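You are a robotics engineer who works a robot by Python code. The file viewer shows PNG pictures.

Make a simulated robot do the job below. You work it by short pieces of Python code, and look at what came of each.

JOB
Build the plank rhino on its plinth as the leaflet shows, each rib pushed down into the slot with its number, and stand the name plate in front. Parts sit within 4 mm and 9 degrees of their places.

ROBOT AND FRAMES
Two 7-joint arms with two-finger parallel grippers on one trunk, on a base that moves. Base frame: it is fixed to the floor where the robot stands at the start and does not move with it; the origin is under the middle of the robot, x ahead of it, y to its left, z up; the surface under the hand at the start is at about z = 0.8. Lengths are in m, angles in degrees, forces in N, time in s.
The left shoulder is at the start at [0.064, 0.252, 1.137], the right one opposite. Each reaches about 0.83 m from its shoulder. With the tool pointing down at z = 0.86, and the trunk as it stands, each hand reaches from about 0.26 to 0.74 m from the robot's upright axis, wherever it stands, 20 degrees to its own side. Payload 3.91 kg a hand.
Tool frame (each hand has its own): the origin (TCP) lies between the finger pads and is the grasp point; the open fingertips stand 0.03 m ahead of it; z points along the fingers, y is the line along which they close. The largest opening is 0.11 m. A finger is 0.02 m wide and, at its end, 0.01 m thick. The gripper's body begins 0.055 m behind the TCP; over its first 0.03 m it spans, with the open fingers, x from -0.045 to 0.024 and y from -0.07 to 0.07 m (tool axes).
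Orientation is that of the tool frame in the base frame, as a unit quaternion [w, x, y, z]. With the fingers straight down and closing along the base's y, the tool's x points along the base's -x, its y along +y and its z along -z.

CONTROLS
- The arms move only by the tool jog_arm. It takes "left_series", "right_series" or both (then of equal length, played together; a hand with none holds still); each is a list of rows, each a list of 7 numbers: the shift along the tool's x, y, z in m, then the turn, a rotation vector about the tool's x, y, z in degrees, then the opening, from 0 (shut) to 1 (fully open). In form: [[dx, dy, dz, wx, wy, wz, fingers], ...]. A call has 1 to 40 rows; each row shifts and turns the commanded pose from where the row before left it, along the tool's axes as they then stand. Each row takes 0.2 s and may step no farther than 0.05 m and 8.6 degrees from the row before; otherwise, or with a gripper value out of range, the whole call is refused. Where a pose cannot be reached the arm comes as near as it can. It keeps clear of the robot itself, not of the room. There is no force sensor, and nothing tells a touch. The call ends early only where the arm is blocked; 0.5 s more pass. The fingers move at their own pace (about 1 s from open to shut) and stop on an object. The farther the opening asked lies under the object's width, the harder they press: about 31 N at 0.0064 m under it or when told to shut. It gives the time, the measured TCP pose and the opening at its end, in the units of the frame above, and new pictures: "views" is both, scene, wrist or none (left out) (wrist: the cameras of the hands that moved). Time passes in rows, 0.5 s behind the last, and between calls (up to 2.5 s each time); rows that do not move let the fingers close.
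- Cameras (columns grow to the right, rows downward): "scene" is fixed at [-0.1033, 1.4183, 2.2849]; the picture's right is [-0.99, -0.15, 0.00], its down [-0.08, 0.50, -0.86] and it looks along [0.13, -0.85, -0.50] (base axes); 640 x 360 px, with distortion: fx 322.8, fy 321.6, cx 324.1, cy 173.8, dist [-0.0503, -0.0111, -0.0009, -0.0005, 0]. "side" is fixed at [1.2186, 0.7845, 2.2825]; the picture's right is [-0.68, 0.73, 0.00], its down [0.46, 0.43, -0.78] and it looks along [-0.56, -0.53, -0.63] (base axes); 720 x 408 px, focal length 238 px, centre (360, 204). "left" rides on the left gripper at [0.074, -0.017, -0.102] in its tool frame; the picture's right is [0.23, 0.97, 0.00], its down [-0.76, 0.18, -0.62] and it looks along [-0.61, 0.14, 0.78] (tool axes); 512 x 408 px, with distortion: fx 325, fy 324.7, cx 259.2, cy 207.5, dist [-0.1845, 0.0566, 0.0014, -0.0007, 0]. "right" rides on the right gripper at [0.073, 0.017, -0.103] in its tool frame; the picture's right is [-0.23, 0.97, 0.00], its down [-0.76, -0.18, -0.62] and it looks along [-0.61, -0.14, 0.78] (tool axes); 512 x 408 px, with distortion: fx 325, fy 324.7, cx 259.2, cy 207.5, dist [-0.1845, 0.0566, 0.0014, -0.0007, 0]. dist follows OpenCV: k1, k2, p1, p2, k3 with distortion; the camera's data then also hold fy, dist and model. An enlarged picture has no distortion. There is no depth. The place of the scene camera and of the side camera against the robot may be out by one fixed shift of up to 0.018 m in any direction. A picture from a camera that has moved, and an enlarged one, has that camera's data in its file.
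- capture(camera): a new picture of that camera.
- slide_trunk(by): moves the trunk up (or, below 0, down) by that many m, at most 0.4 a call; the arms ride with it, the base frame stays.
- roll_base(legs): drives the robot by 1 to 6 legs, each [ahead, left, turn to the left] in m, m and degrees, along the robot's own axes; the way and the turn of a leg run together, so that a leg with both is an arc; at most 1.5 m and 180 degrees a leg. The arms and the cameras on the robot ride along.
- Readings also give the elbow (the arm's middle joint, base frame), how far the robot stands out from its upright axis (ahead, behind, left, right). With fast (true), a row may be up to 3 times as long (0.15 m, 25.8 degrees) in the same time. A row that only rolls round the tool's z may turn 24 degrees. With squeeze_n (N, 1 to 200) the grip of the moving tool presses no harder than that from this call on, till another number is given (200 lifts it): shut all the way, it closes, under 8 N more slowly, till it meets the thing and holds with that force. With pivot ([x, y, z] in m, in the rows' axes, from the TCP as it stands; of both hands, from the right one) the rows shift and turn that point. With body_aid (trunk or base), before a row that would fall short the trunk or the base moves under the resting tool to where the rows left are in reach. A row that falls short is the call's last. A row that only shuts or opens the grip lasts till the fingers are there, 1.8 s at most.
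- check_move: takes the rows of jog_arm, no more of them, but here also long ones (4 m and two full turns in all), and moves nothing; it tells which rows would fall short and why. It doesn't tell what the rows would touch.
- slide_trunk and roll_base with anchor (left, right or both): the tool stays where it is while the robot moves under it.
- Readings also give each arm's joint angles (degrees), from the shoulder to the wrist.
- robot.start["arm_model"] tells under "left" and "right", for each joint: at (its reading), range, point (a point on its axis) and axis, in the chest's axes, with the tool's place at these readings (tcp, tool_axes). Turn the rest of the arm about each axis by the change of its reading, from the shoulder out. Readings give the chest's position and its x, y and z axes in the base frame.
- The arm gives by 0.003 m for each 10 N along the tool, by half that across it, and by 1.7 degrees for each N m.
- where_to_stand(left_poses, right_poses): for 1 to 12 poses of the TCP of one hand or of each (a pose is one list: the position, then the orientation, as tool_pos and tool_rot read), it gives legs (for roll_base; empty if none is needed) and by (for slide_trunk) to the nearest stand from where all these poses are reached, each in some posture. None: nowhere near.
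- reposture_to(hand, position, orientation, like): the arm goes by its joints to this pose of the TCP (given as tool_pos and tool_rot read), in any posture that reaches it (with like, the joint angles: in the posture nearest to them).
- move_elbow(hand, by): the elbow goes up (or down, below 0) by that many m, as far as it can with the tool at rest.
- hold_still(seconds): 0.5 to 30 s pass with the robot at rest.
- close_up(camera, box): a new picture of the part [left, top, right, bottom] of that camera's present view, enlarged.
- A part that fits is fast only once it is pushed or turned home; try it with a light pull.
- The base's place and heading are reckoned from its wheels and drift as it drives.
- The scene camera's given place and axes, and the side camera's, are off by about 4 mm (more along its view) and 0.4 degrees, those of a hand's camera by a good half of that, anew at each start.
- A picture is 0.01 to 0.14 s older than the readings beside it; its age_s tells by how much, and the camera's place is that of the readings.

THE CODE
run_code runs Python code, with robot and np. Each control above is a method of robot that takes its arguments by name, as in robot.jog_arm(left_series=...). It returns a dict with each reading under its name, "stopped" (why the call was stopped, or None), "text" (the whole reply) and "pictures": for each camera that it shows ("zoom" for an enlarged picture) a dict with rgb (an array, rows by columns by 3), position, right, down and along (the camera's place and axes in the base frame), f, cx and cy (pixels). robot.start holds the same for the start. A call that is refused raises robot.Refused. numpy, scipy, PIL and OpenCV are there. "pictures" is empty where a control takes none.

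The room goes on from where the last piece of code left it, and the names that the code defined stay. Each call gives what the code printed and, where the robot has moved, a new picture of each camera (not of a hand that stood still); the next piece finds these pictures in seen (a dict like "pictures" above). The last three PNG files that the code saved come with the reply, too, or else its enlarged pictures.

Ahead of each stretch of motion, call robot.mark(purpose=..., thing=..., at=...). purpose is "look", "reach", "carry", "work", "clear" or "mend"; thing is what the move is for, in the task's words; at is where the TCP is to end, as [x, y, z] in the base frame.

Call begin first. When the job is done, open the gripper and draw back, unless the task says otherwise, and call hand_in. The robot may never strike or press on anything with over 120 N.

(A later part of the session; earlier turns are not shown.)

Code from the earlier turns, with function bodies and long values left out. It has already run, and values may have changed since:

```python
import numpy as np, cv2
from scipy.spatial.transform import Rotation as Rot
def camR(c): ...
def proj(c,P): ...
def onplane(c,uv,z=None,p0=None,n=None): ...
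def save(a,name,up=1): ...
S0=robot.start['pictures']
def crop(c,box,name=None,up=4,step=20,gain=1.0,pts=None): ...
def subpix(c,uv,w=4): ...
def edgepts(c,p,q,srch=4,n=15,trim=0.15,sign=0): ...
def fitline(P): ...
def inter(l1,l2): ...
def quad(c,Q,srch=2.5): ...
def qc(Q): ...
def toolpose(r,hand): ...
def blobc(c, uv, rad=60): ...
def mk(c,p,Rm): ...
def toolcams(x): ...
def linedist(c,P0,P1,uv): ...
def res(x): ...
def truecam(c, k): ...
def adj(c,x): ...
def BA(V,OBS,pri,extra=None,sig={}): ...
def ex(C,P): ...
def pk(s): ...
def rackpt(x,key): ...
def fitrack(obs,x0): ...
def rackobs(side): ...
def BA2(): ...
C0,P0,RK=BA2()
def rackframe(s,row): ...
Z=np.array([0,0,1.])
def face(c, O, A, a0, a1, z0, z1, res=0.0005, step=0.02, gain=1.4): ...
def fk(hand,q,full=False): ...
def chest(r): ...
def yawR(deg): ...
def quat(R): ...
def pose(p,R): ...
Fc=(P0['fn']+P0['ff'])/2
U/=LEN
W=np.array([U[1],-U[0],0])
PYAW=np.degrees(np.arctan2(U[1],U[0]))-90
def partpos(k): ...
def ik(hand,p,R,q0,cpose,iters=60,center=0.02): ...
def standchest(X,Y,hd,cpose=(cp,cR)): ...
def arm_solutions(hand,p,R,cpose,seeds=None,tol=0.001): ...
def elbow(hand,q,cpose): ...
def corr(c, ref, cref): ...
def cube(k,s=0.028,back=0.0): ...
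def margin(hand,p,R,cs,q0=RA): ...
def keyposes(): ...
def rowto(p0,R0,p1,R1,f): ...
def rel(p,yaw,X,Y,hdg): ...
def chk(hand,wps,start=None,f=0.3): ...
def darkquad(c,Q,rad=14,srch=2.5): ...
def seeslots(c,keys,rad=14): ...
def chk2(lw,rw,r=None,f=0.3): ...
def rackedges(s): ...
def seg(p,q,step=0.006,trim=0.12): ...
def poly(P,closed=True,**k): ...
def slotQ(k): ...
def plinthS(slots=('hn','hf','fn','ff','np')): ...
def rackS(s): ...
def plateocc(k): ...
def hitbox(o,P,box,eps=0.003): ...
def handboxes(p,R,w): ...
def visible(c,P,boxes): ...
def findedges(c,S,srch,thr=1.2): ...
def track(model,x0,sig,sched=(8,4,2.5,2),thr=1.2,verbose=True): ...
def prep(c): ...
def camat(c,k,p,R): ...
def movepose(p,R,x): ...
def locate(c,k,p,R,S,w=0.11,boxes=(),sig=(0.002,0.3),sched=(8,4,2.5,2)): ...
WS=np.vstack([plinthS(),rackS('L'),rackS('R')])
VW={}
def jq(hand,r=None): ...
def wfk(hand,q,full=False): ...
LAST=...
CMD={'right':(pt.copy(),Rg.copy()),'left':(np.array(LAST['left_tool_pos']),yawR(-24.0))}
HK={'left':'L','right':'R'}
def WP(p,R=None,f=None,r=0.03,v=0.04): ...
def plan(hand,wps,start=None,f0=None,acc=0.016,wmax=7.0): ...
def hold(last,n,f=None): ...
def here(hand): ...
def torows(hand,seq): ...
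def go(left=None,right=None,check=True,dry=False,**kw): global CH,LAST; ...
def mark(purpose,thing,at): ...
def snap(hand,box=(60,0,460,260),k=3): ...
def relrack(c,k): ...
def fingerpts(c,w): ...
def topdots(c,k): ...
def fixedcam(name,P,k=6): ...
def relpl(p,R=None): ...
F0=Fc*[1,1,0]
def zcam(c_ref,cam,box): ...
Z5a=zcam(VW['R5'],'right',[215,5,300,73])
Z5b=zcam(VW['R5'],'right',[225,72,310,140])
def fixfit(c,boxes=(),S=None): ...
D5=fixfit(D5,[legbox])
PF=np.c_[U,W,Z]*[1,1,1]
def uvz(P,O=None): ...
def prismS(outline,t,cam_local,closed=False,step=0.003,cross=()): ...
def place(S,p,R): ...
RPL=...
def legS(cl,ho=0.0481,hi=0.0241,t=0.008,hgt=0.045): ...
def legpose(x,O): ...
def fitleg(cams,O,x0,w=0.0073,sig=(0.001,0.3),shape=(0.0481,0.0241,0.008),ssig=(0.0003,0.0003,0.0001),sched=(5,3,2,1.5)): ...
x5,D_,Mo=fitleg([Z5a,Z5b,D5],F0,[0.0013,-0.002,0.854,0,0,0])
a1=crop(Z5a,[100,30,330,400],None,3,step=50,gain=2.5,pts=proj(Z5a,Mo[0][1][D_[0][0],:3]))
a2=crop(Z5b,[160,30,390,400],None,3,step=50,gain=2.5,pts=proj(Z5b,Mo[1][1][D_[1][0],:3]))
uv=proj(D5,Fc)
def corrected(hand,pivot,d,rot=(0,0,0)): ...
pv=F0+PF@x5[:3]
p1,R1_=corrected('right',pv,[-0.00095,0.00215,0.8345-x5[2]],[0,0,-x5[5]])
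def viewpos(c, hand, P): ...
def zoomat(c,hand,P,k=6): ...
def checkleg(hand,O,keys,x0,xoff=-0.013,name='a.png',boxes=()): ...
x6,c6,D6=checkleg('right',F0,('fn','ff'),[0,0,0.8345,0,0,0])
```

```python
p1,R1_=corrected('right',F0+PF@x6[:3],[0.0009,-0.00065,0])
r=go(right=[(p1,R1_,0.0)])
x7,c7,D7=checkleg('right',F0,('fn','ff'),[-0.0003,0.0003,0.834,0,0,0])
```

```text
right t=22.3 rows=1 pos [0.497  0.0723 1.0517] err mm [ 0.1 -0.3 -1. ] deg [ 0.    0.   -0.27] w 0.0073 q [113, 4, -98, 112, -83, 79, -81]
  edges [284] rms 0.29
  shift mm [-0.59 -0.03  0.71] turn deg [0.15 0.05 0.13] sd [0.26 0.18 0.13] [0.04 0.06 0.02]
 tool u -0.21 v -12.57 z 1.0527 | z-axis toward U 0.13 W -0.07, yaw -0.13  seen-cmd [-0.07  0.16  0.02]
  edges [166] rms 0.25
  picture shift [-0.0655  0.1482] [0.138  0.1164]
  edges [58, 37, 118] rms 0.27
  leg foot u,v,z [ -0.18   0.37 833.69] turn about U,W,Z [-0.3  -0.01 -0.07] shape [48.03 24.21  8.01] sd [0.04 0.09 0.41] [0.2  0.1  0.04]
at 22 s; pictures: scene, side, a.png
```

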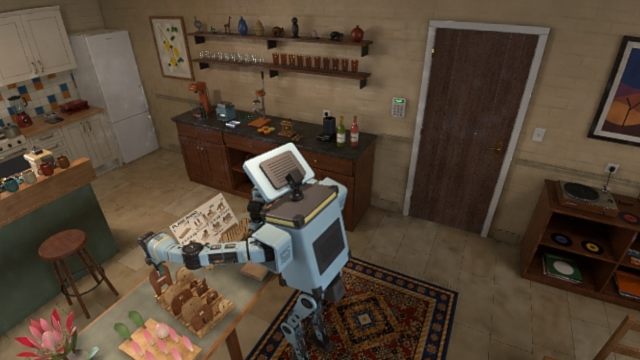

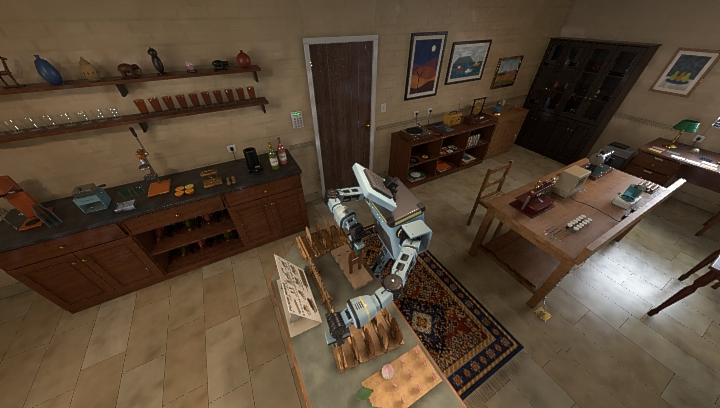

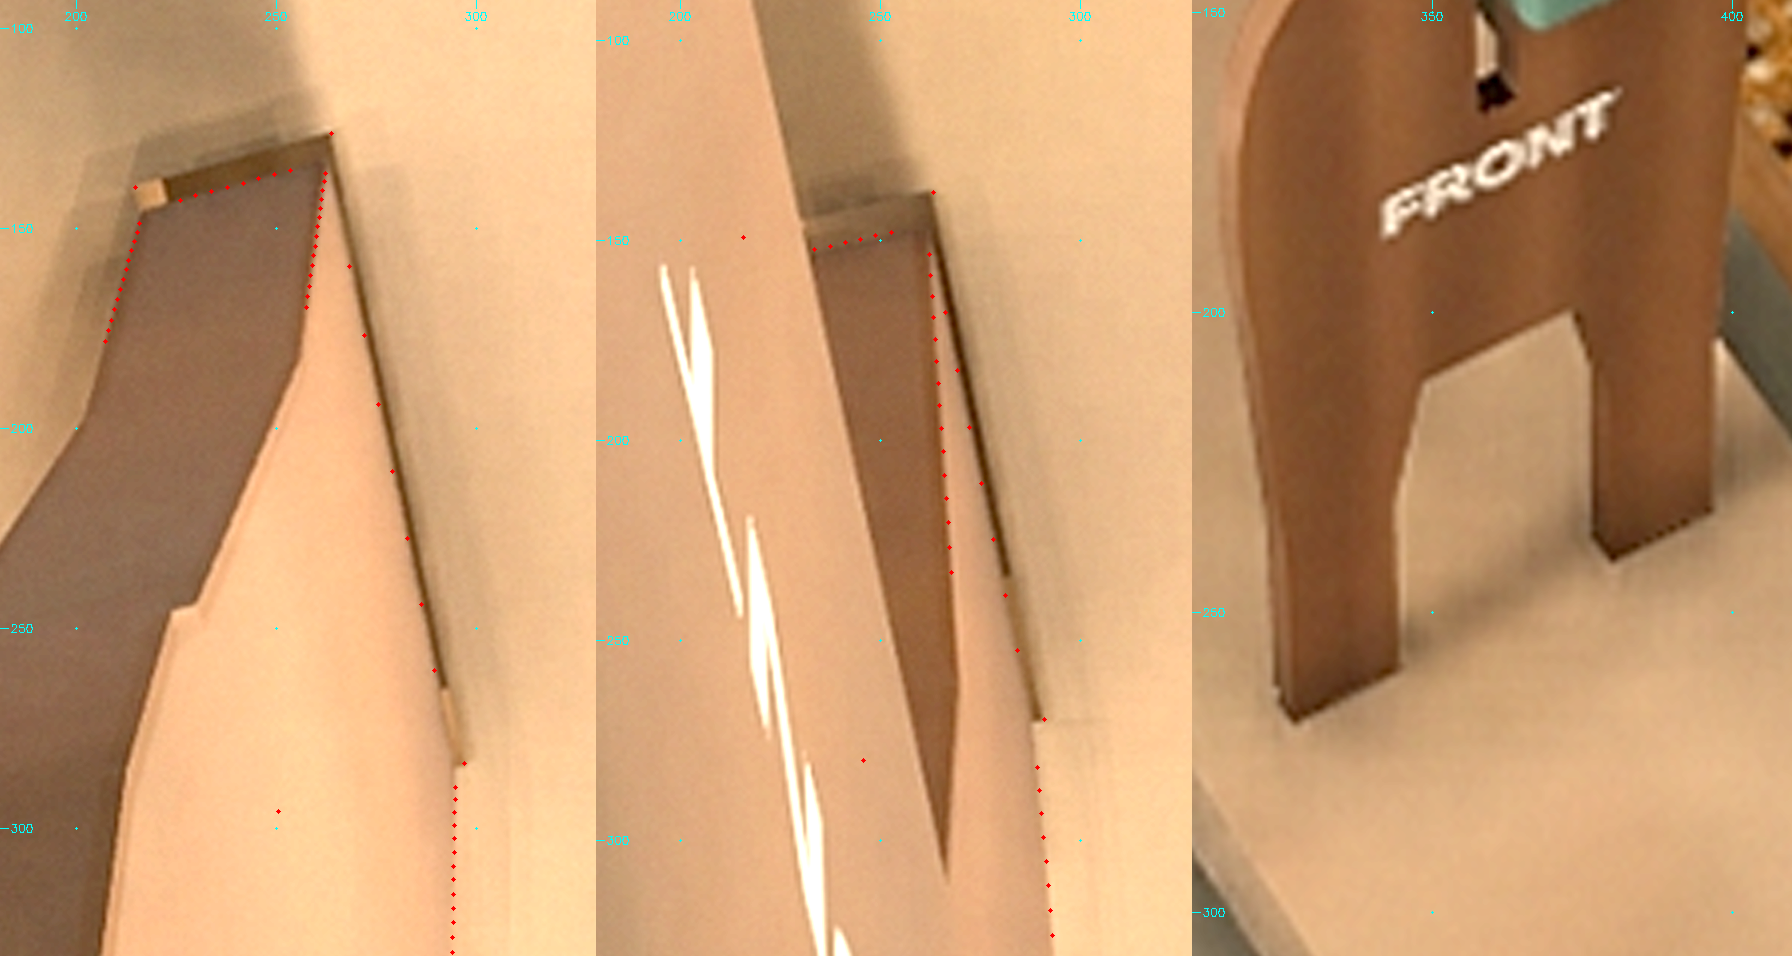

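```python
p1,R1_=corrected('right',F0+PF@x7[:3],[0.00022,-0.00048,0])
mark('work','FRONT leg plate into the plinth',p1-Z*0.017)
r=go(right=[(p1-Z*dz,R1_,0.0) for dz in(0.0004,0.0015,0.003,0.005)])
x8,c8,D8=checkleg('right',F0,('fn','ff'),[0,0,0.831,0,0,0])
# slot depth from the floor edge seen earlier
for uv,k in(((1160,501),'hf'),((1203,321),'hn')):
    far=P0[k]+W*0.01236; print(k,onplane(VW['R0'],uv,p0=far,n=W)[0][2])
```

```text
right t=23.3 rows=4 pos [0.4971 0.0725 1.0519] err mm [ 0.6 -0.5  4.2] deg [ 0.11 -0.02 -0.04] w 0.0073 q [113, 4, -98, 112, -83, 79, -82]
  edges [291] rms 0.32
  shift mm [-0.6   1.07  1.27] turn deg [ 0.23 -0.    0.09] sd [0.26 0.18 0.13] [0.04 0.06 0.02]
 tool u 0.64 v -13.43 z 1.0521 | z-axis toward U 0.11 W -0.13, yaw 0.35  seen-cmd [-0.27  0.86  4.4 ]
  edges [164] rms 0.24
  picture shift [-0.0644  0.1904] [0.1385 0.1165]
  edges [57, 38, 119] rms 0.29
  leg foot u,v,z [  0.66  -0.72 832.5 ] turn about U,W,Z [-0.17 -0.08  0.45] shape [48.06 24.22  8.01] sd [0.05 0.1  0.41] [0.2  0.12 0.04]
hf 0.8150079325372578
hn 0.8141142698806265
at 23 s; pictures: scene, side, a.png
```

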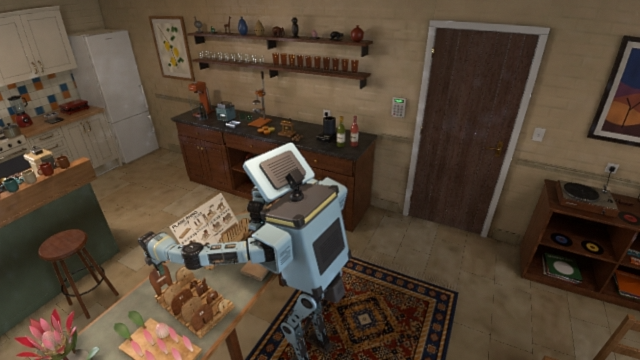

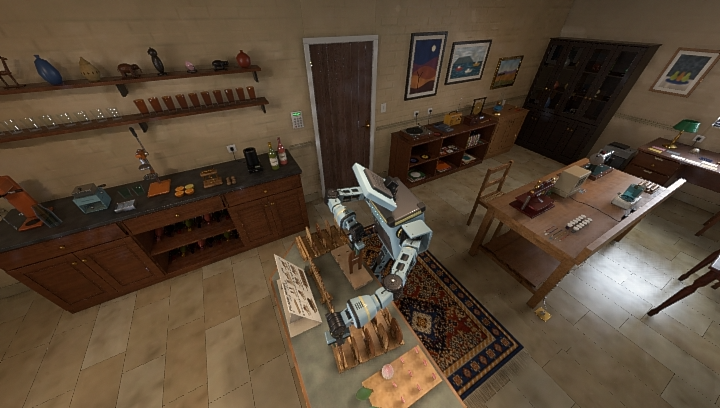

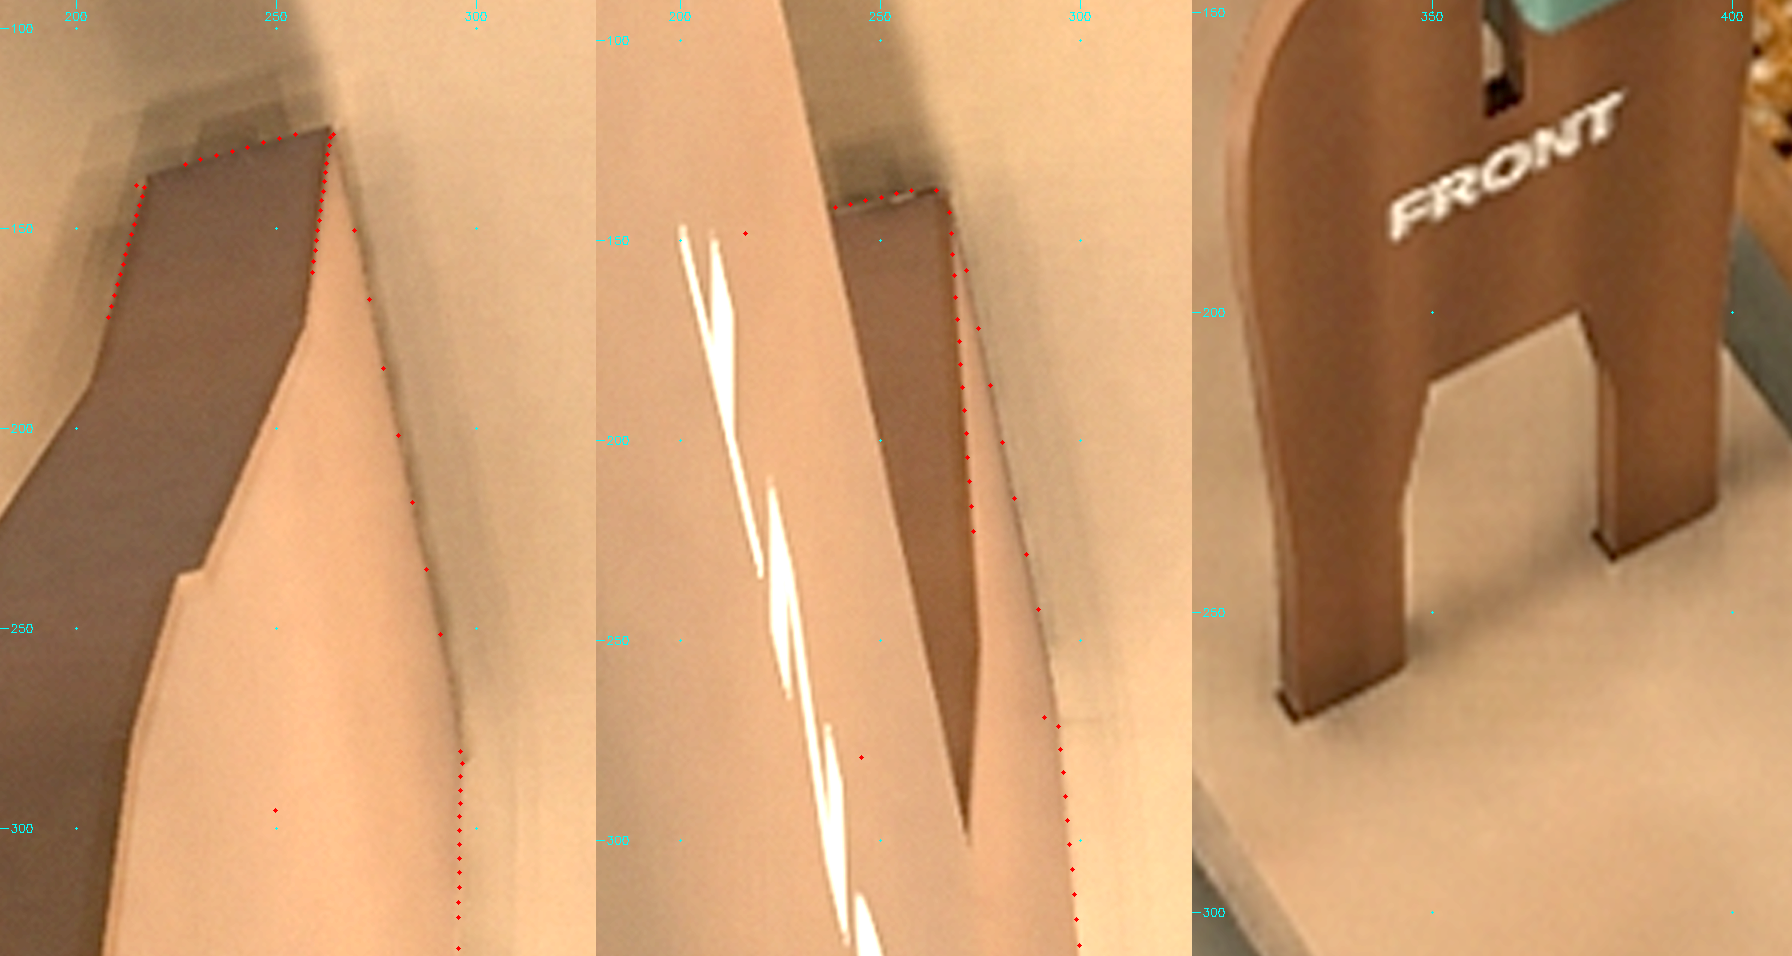

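```python
mark('mend','FRONT leg plate',CMD['right'][0]-Z*0.013)
pv=F0+PF@x8[:3]
pb,Rb=corrected('right',pv,[0,0,0.0035],[0,0,np.radians(-0.25)])
dirn=(-U*0.66+W*0.72); dirn/=np.linalg.norm(dirn)
seq=[(pb,Rb,0.0)]+[(pb+dirn*s,Rb,0.0) for s in(0.0008,0.0016,0.0024,0.0032,0.004)]
r=go(right=seq)
x9,c9,D9=checkleg('right',F0,('fn','ff'),[0.0003,-0.0003,0.832,0,0,0.002])
```

```text
right t=24.8 rows=6 pos [0.4978 0.0697 1.0512] err mm [-0.8  0.1 -0. ] deg [ 0.11 -0.02 -0.15] w 0.0073 q [113, 4, -98, 112, -83, 80, -82]
  edges [295] rms 0.30
  shift mm [-1.64  0.93 -0.83] turn deg [0.15 0.16 0.12] sd [0.25 0.16 0.13] [0.03 0.06 0.02]
 tool u -1.76 v -10.64 z 1.0525 | z-axis toward U 0.17 W -0.19, yaw -0.14  seen-cmd [-0.35  1.14  1.34]
  edges [170] rms 0.23
  picture shift [-0.0453  0.1401] [0.1335 0.1149]
Traceback (most recent call last):
  File "code43", line 14, in checkleg
    x,D_,Mo=fitleg([za,zb,Dv],O,x0,shape=(0.048,0.0242,0.008),ssig=(0.0001,0.0001,0.00003))
            ~~~~~~^^^^^^^^^^^^^^^^^^^^^^^^^^^^^^^^^^^^^^^^^^^^^^^^^^^^^^^^^^^^^^^^^^^^^^^^^
  File "code41", line 36, in fitleg
    x,sd,D=track(model,np.r_[x0,shape],[sig[0]]*3+[np.radians(sig[1])]*3+list(ssig),sched)
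           ~~~~~^^^^^^^^^^^^^^^^^^^^^^^^^^^^^^^^^^^^^^^^^^^^^^^^^^^^^^^^^^^^^^^^^^^^^^^^^^
  File "code31", line 71, in track
    s_=least_squares(f,(x-x0)/sig,max_nfev=30); x=x0+s_.x*sig
  File "code31", line 68, in f
    r_=[((proj(c_,S[d[0],:3])-d[1])*d[2]).sum(1) for (c_,S,bx),d in zip(model(xx),D)]
                  ~^^^^^^^^^
IndexError: index 118 is out of bounds for axis 0 with size 118
at 25 s; pictures: scene, right, side, 326_zoom.png, 327_zoom.png, 329_zoom.png
```

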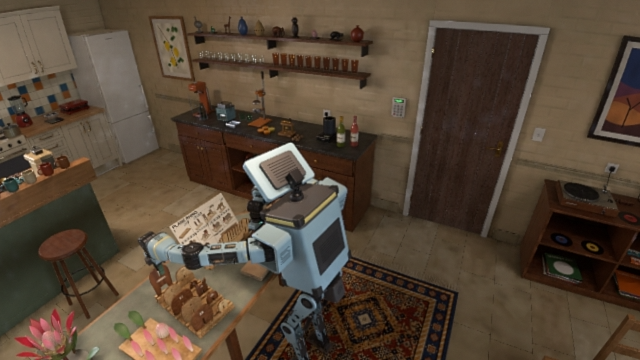

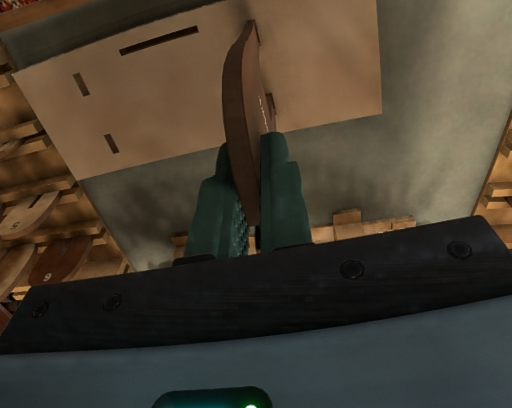

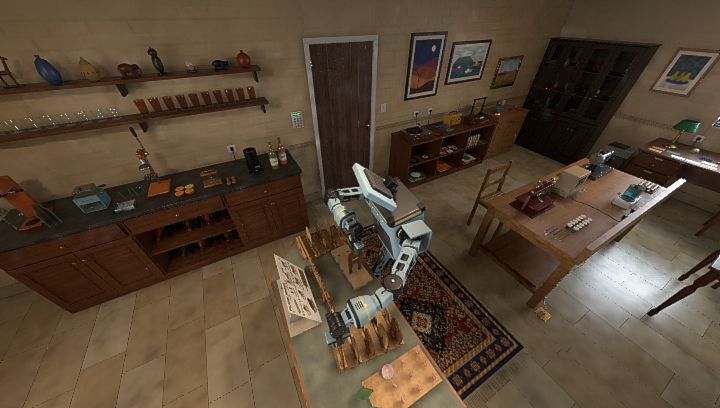

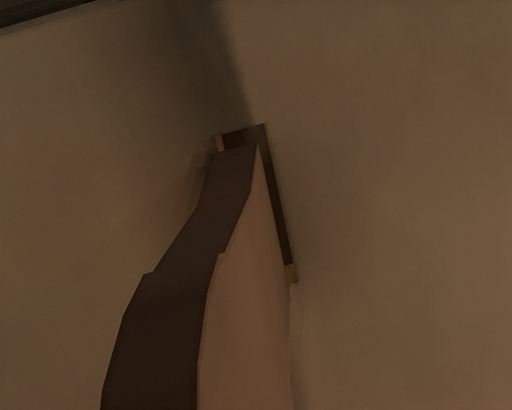

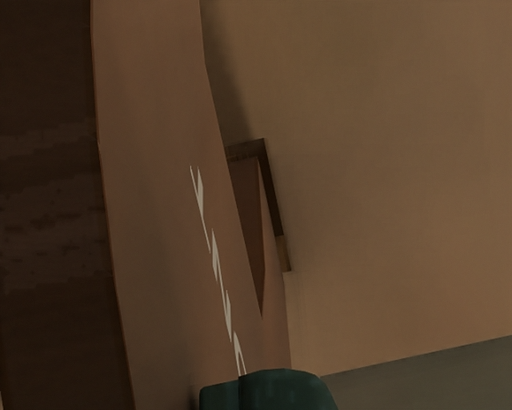

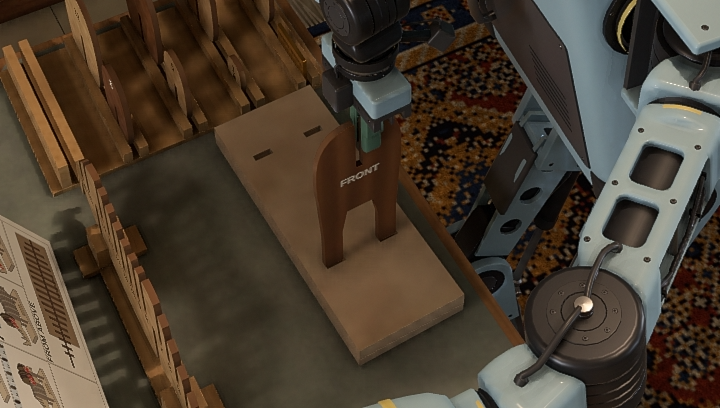

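```python
def fitleg(cams,O,x0,w=0.0073,sig=(0.001,0.3),sched=(6,4,2.5,1.5),**k):
    p,R=legpose(np.array(x0),O); SS=[legS(R.T@(c_['position']-p),0.04802,0.0242,0.008) for c_ in cams]
    def model(x):
        p,R=legpose(x,O); out=[]
        for c_,S_ in zip(cams,SS):
            bx=[(p+R@[0,0,0.16],R,np.array([0.054,0.0039,0.073]))]+[(p+R@[s*0.0361,0,0.04],R,np.array([0.0115,0.0035,0.0395])) for s in(-1,1)]
            if c_.get('tool'): bx+=handboxes(*c_['tool'],w)
            out.append((c_,place(S_,p,R),bx))
        return out
    x,sd,D=track(model,x0,[sig[0]]*3+[np.radians(sig[1])]*3,sched)
    print('  leg foot u,v,z',(x[:3]*1e3).round(2),'turn about U,W,Z',np.degrees(x[3:6]).round(2),'sd',(sd[:3]*1e3).round(2),np.degrees(sd[3:6]).round(2))
    return x,D,model(x)
x9,c9,D9=checkleg('right',F0,('fn','ff'),[-0.0015,0.002,0.833,0,0,0.0])
print(LAST['text'])
```

```text
edges [293] rms 0.31
  shift mm [-1.65  0.92 -0.82] turn deg [0.15 0.16 0.13] sd [0.25 0.16 0.13] [0.03 0.06 0.02]
 tool u -1.78 v -10.65 z 1.0526 | z-axis toward U 0.18 W -0.19, yaw -0.14  seen-cmd [-0.36  1.13  1.35]
  edges [170] rms 0.24
  picture shift [-0.0503  0.1412] [0.1342 0.1151]
  edges [58, 37, 116] rms 0.24
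  leg foot u,v,z [ -1.37   1.62 834.77] turn about U,W,Z [ 0.07  0.13 -0.01] sd [0.04 0.07 0.33] [0.19 0.11 0.04]
t: 24.8
left_tool_pos: [0.948, 0.3806, 1.0197]
left_tool_rot: [-0.002, -0.534, 0.845, 0.001]
left_grip_width: 0.0359
left_joint angles: [102.8, 46.6, -97.2, 43.9, -84.6, 85.1, -94.3]
left_elbow: [0.6505, 0.4635, 1.2311]
right_tool_pos: [0.4978, 0.0697, 1.0512]
right_tool_rot: [0.0, 0.138, 0.99, 0.001]
right_grip_width: 0.0073
right_joint angles: [113.2, 4.3, -98.0, 112.2, -83.0, 79.5, -81.8]
right_elbow: [0.43, -0.2252, 1.2933]
right joints allow a turn about the tool's z of: [260.0, -90.0]
trunk travel left (down, up): [-0.49, 0.024]
robot x, y, heading: [0.2101, 0.1438, -23.9]
stands out: [0.634, 0.28, 0.569, 0.317]
chest position: [0.2121, 0.1415, 1.2426]
chest axes: [[0.89, -0.3983, -0.2218], [0.4085, 0.9127, 0.0001], [0.2024, -0.0907, 0.9751]]
at 25 s; pictures: a.png
```

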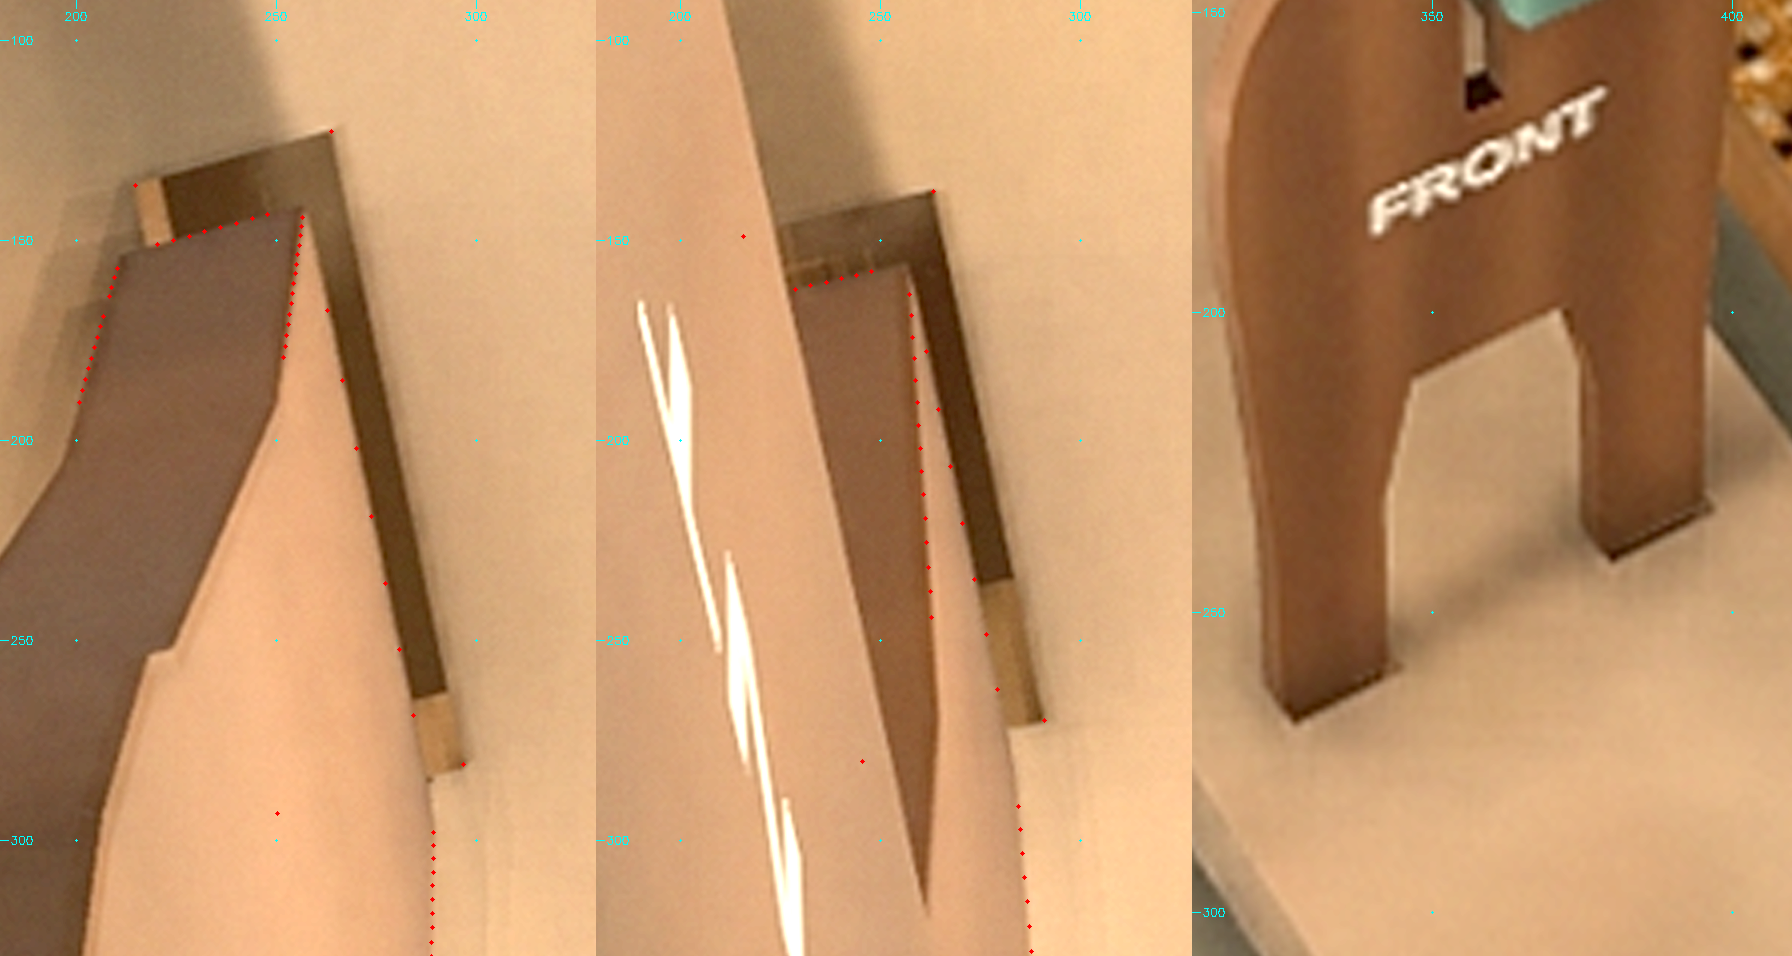

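```python
for n,x,c_ in(('5',x5,VW['R5']),('6',x6,c6),('7',x7,c7),('8',x8,c8),('9',x9,c9)):
    p,R=legpose(x,F0); pt_,Rt=c_['tool']; print(n,(Rt.T@(p-pt_)*1e3).round(2))
def shiftof(a,b,u,v,rad=25):
    g=lambda c:cv2.cvtColor(c['rgb'],cv2.COLOR_RGB2GRAY).astype(np.float32)
    p,st,er=cv2.calcOpticalFlowPyrLK(cv2.normalize(g(a),None,0,255,cv2.NORM_MINMAX).astype(np.uint8),cv2.normalize(g(b),None,0,255,cv2.NORM_MINMAX).astype(np.uint8),np.array([[[u,v]]],np.float32),None,winSize=(rad,rad),maxLevel=1)
    return (p[0,0]-[u,v]).round(2)
save(np.hstack([crop(c_,[860,380,980,860],None,2,step=20,gain=3) for c_ in(VW['R5'],c6,c7,c8,c9)]),'a.png')
for c_ in(c6,c7,c8,c9): print([shiftof(VW['R5'],c_,u,v).tolist() for u,v in((915,400),(920,770),(845,215))])
```

```text
5 [-12.95  -0.46 217.92]
6 [-13.08  -0.43 218.39]
7 [-13.21  -0.46 219.02]
8 [-13.22  -0.47 219.58]
9 [-13.01  -0.23 217.74]
[[0.02, -0.01], [0.13, 0.59], [-2.77, 3.62]]
[[-0.0, -0.16], [0.16, 0.46], [-2.96, 3.99]]
[[-0.03, -0.15], [0.06, 0.46], [-1.78, 2.29]]
[[0.21, -0.67], [0.11, 0.68], [-2.58, 3.82]]
at 25 s; pictures: a.png
```

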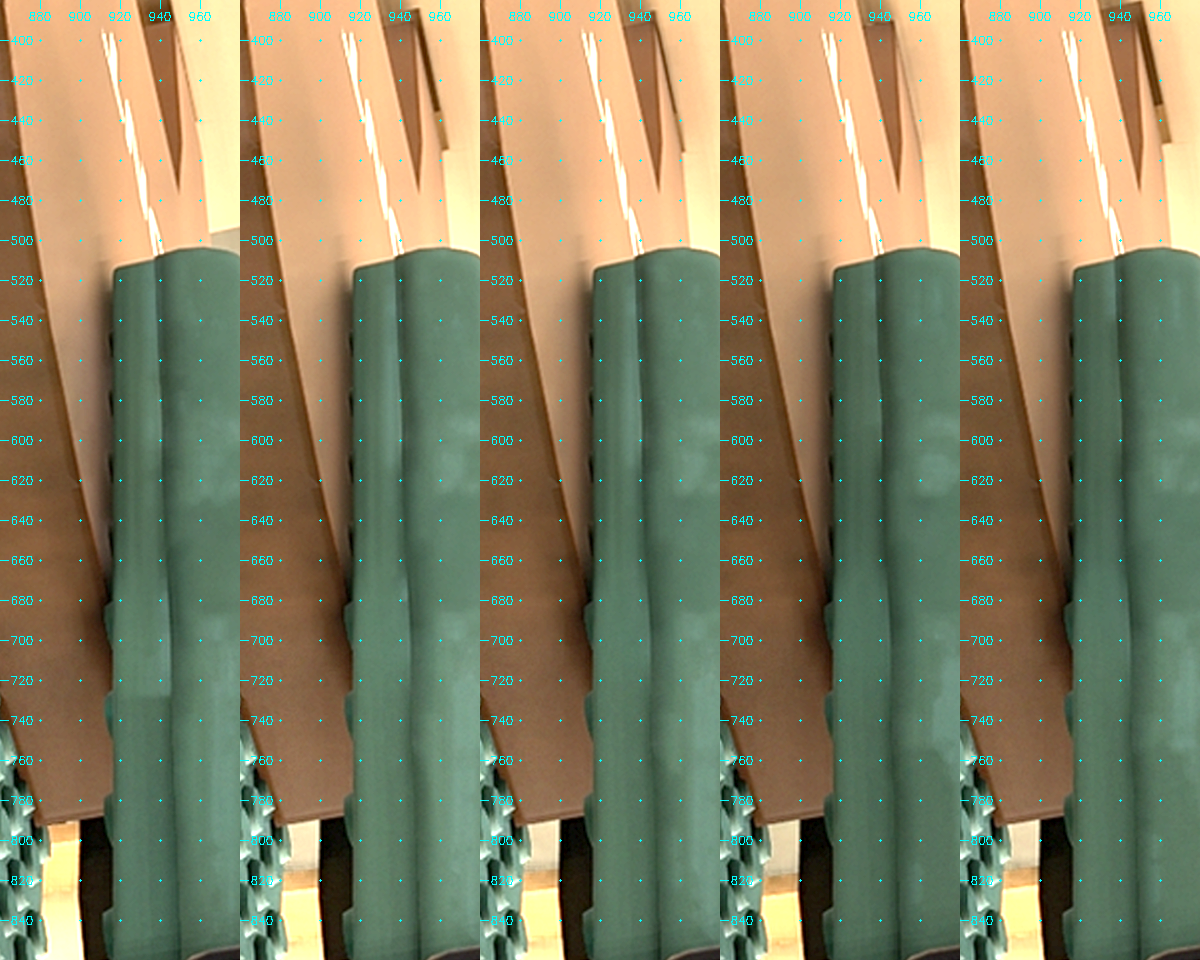

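```python
def about(pose_,pivot,rotvec,d=(0,0,0)):
    Q=Rot.from_rotvec(rotvec).as_matrix(); return (pivot+Q@(pose_[0]-pivot)+np.array(d,float),Q@pose_[1],pose_[2])
base=here('right'); piv=F0+U*(x9[0]+0.004)+W*x9[1]+Z*(base[0][2]-0.2195)
seq=[about(base,piv,W*np.radians(-a),-Z*0.0002*a) for a in(1,2,3)]
t3=seq[-1]
seq+=[about(t3,piv,Z*0,-W*s) for s in(0.001,0.002,0.003,0.004)]
seq+=[about(t3,piv,Z*0,-W*a+U*s-Z*dz) for a,s,dz in((0.0036,0.001,0.0002),(0.0032,0.002,0.0004),(0.003,0.003,0.0006),(0.003,0.004,0.0008))]
r=go(right=seq)
x10,c10,D10=checkleg('right',F0,('fn','ff'),[0.0,0.0,0.831,0,np.radians(-3),0.0])
```

```text
right t=27.3 rows=11 pos [0.5007 0.0841 1.0504] err mm [ 0.8 -1.3  0.6] deg [-0.18  0.43 -0.04] w 0.0073 q [114, 0, -98, 108, -82, 82, -81]
  edges [305] rms 0.35
  shift mm [-0.55  1.5   0.28] turn deg [0.17 0.02 0.1 ] sd [0.23 0.18 0.14] [0.04 0.05 0.02]
 tool u 13.23 v -13.34 z 1.0510 | z-axis toward U -3.20 W -0.25, yaw -0.15  seen-cmd [-0.2   0.58  1.24]
  edges [168] rms 0.23
  picture shift [-0.0686  0.1531] [0.1356 0.1153]
  edges [57, 37, 116] rms 0.32
  leg foot u,v,z [  0.21  -0.89 832.75] turn about U,W,Z [-0.35 -3.51  0.1 ] sd [0.06 0.08 0.37] [0.21 0.11 0.04]
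at 27 s; pictures: scene, right, side, a.png
```

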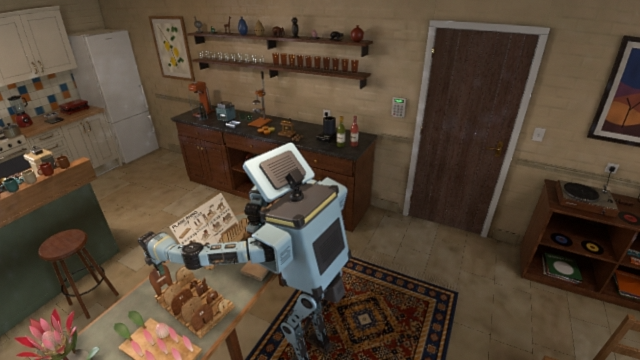

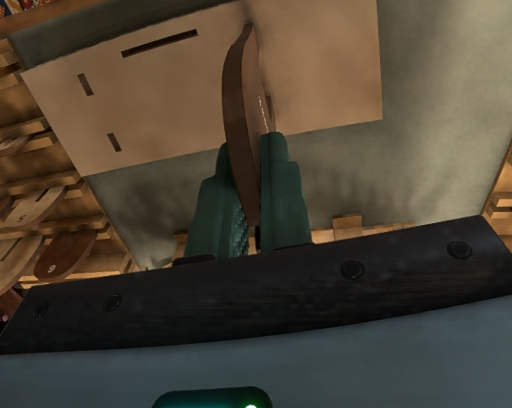

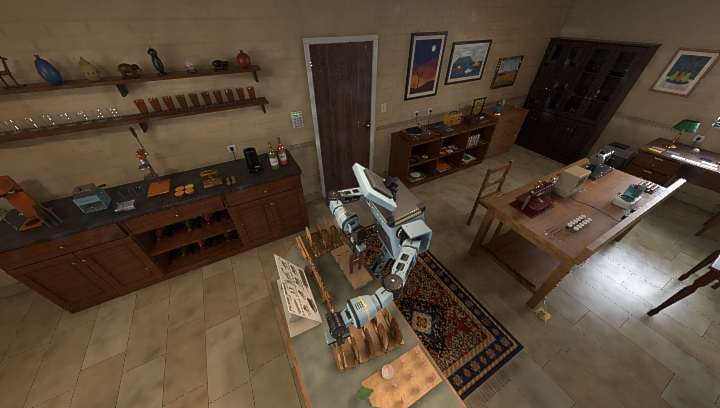

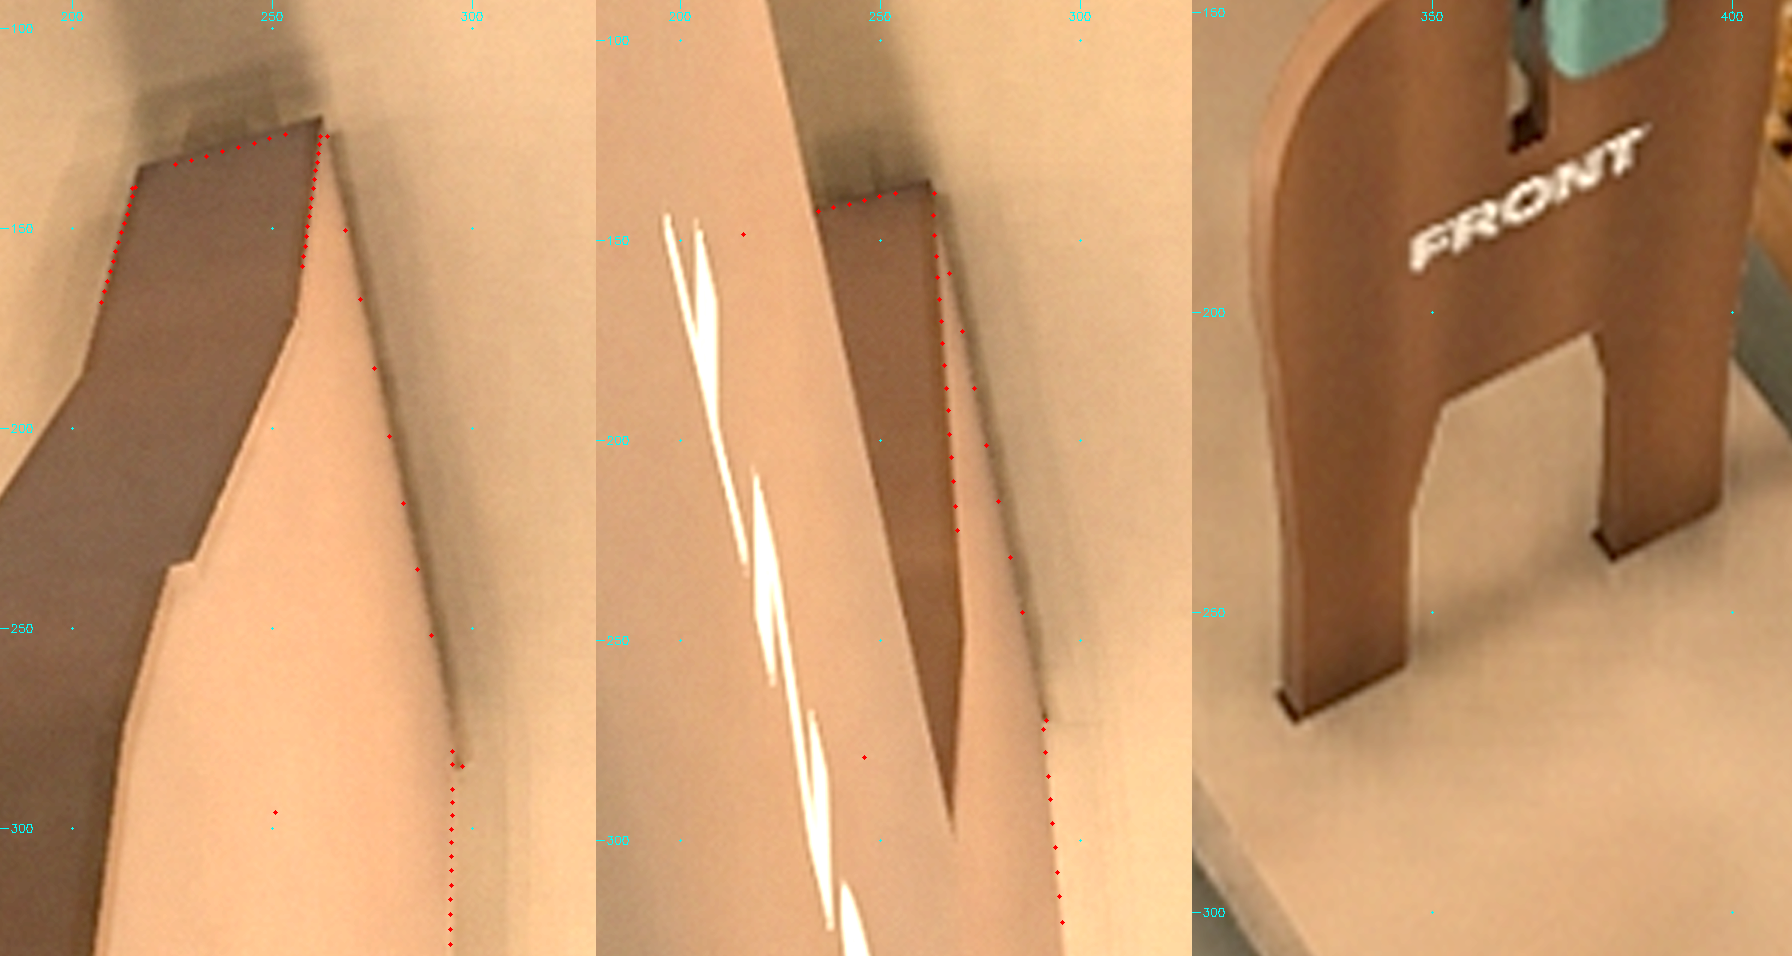

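```python
def gray8(c): return np.clip(cv2.cvtColor(c['rgb'],cv2.COLOR_RGB2GRAY).astype(np.float32)*2,0,255).astype(np.uint8)
def flow(a,b,P,guessP,rad=21):
    uv=proj(a,P).astype(np.float32); g=proj(b,guessP).astype(np.float32)
    p,st,er=cv2.calcOpticalFlowPyrLK(gray8(a),gray8(b),uv.reshape(1,1,2),g.reshape(1,1,2).copy(),winSize=(rad,rad),maxLevel=1,flags=cv2.OPTFLOW_USE_INITIAL_FLOW)
    return p[0,0]
ptT,RtT=VW['R5']['tool']; Ptxt=F0+U*0.0051-W*0.0022+Z*0.995; loc=RtT.T@(Ptxt-ptT)
for n,c_,Dv in(('6',c6,D6),('7',c7,D7),('8',c8,D8),('9',c9,D9),('10',c10,D10)):
    pt_,Rt=c_['tool']; G=pt_+Rt@loc; uv=flow(D5,Dv,Ptxt,G)
    Q=onplane(Dv,uv,p0=G,n=U)[0]
    print(n,'from hand cam',uvz(G).round(2),'from side cam',uvz(Q).round(2))
```

```text
Traceback (most recent call last):
  File "code50", line 9, in <module>
    pt_,Rt=c_['tool']; G=pt_+Rt@loc; uv=flow(D5,Dv,Ptxt,G)
                                        ~~~~^^^^^^^^^^^^^^
  File "code50", line 5, in flow
    p,st,er=cv2.calcOpticalFlowPyrLK(gray8(a),gray8(b),uv.reshape(1,1,2),g.reshape(1,1,2).copy(),winSize=(rad,rad),maxLevel=1,flags=cv2.OPTFLOW_USE_INITIAL_FLOW)
            ~~~~~~~~~~~~~~~~~~~~~~~~^^^^^^^^^^^^^^^^^^^^^^^^^^^^^^^^^^^^^^^^^^^^^^^^^^^^^^^^^^^^^^^^^^^^^^^^^^^^^^^^^^^^^^^^^^^^^^^^^^^^^^^^^^^^^^^^^^^^^^^^^^^^^
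cv2.error: OpenCV(4.12.0) /io/opencv/modules/video/src/lkpyramid.cpp:1415: error: (-215:Assertion failed) prevPyr[level * lvlStep1].size() == nextPyr[level * lvlStep2].size() in function 'calc'
at 27 s; pictures: none, as the robot has not moved
```

```python
def patch(c,uv,rad=40):
    g=cv2.cvtColor(c['rgb'],cv2.COLOR_RGB2GRAY).astype(np.float32)
    return cv2.getRectSubPix(g,(2*rad+1,2*rad+1),(float(uv[0]),float(uv[1])))
def flow(a,b,P,guessP,rad=21):
    uv=proj(a,P); g=proj(b,guessP); A_=patch(a,uv); B_=patch(b,g)
    n=lambda X:np.clip((X-X[25:56,25:56].mean())/X[25:56,25:56].std()*40+100,0,255).astype(np.uint8)
    p,st,er=cv2.calcOpticalFlowPyrLK(n(A_),n(B_),np.array([[[40,40]]],np.float32),None,winSize=(rad,rad),maxLevel=1)
    return g+p[0,0]-40
for n,c_,Dv in(('6',c6,D6),('7',c7,D7),('8',c8,D8),('9',c9,D9),('10',c10,D10)):
    pt_,Rt=c_['tool']; G=pt_+Rt@loc; uv=flow(D5,Dv,Ptxt,G)
    Q=onplane(Dv,uv,p0=G,n=U)[0]
    print(n,'from hand cam',uvz(G).round(2),'from side cam',uvz(Q).round(2))
```

```text
6 from hand cam [  3.25   0.73 974.56] from side cam [  3.25   0.61 974.74]
7 from hand cam [  3.8    0.29 975.09] from side cam [  3.8    0.12 975.01]
8 from hand cam [  4.72  -0.69 974.46] from side cam [  4.72  -0.8  974.74]
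9 from hand cam [  2.28   2.05 974.9 ] from side cam [  2.28   1.88 975.03]
10 from hand cam [ 12.71  -0.72 973.25] from side cam [ 12.71  -0.76 973.65]
at 27 s; pictures: none, as the robot has not moved
```

```python
base=here('right'); piv=F0+U*0.004+Z*0.8315
seq=[about(base,piv,W*np.radians(a),W*v_-U*u_-Z*dz) for a,v_,u_,dz in((0,0.0006,0,0.0002),(0.1,0.0012,0.0002,0.001),(0.3,0.0012,0.0004,0.002),(0.6,0.001,0.0006,0.0035))]
r=go(right=seq)
def toolnow(hand,boxes=(),w=0.0073,S=None,box=None,**kw):
    k=HK[hand]; M=snap(hand,box or((0,0,420,260) if hand=='right' else (60,0,512,260))); p,R=truecam(M,k)['tool']
    bx=[b(p,R) if callable(b) else b for b in boxes]
    c_=locate(M,k,p,R,WS if S is None else S,w=w,boxes=bx,**kw); print(' tool',relpl(*c_['tool']),' seen-cmd uvz',uvz(c_['tool'][0],CMD[hand][0]).round(2)); return c_
LB=lambda p,R:(p+R@[-0.013,0,0.105],R,np.array([0.056,0.0045,0.117]))
c11=toolnow('right',[LB]); print('foot',uvz(c11['tool'][0]+c11['tool'][1]@[-0.0131,-0.0004,0.2195]).round(2))
save(np.hstack([np.clip(zoomat(c11,'right',P0[n])['rgb']*2.0,0,255).astype(np.uint8) for n in('fn','ff')]),'a.png',1.5)
```

```text
right t=28.2 rows=4 pos [0.5008 0.0814 1.0489] err mm [ 0.7 -0.9  2.5] deg [-0.14  0.04 -0.15] w 0.0073 q [113, 1, -99, 109, -82, 81, -81]
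  edges [280] rms 0.29
  shift mm [-1.78  0.13  0.32] turn deg [ 0.13 -0.04  0.06] sd [0.24 0.18 0.14] [0.04 0.06 0.02]
 tool u 10.41 v -12.10 z 1.0483 | z-axis toward U -2.40 W -0.11, yaw -0.13  seen-cmd uvz [ 0.57 -0.11  1.97]
foot [  0.78   0.58 829.03]
at 28 s; pictures: scene, right, side, a.png
```

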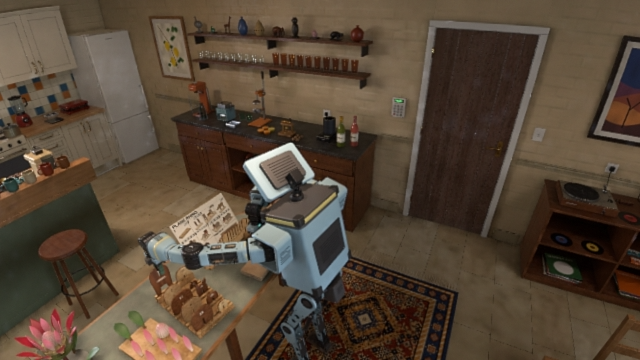

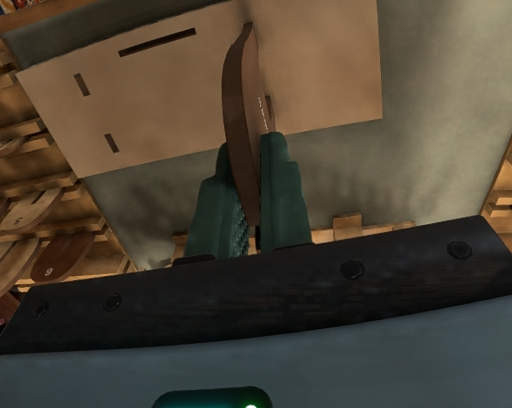

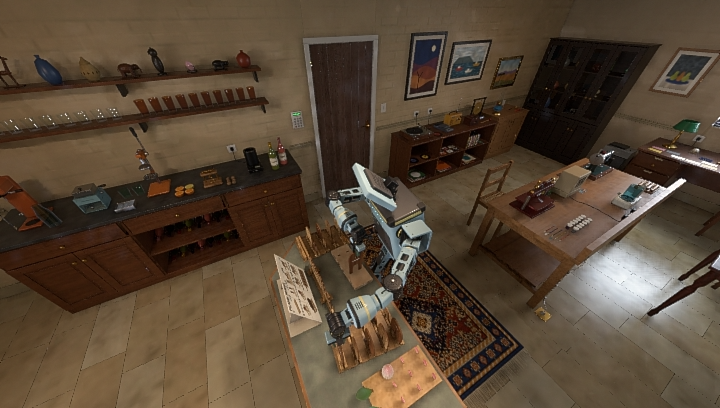

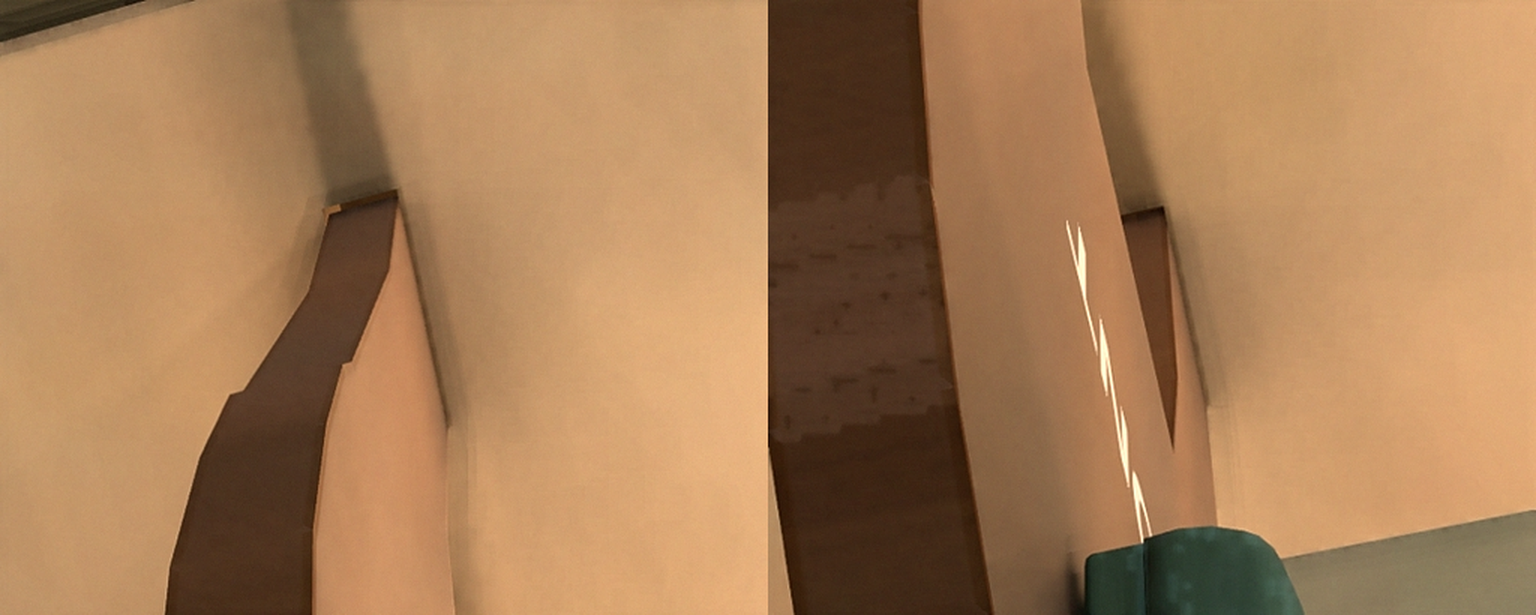

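```python
tgt=F0+U*0.0001-W*0.0130+Z*1.0295; Rt=yawR(PYAW+0.05)
mark('work','FRONT leg plate into the plinth',tgt)
p0_=CMD['right'][0]
r=go(right=plan('right',[WP(tgt*[1,1,0]+Z*(p0_[2]-0.004),Rt,r=0.002,v=0.004),WP(tgt,v=0.004)]))
c12=toolnow('right',[LB]); print('foot',uvz(c12['tool'][0]+c12['tool'][1]@[-0.0131,-0.0004,0.2195]).round(2))
```

```text
right t=29.9 rows=7 pos [0.4983 0.0727 1.0333] err mm [ 1.8 -0.5  3.8] deg [-0.13 -0.1  -0.36] w 0.0073 q [111, 4, -100, 112, -85, 78, -81]
  edges [265] rms 0.30
  shift mm [-0.35 -0.73 -0.09] turn deg [0.15 0.   0.06] sd [0.25 0.18 0.12] [0.04 0.06 0.02]
 tool u 0.30 v -12.84 z 1.0341 | z-axis toward U 0.07 W -0.11, yaw -0.15  seen-cmd uvz [0.2  0.16 4.64]
foot [  0.12  -0.18 814.61]
at 30 s; pictures: scene, right, side, 386_zoom.png, 387_zoom.png, 388_zoom.png
```

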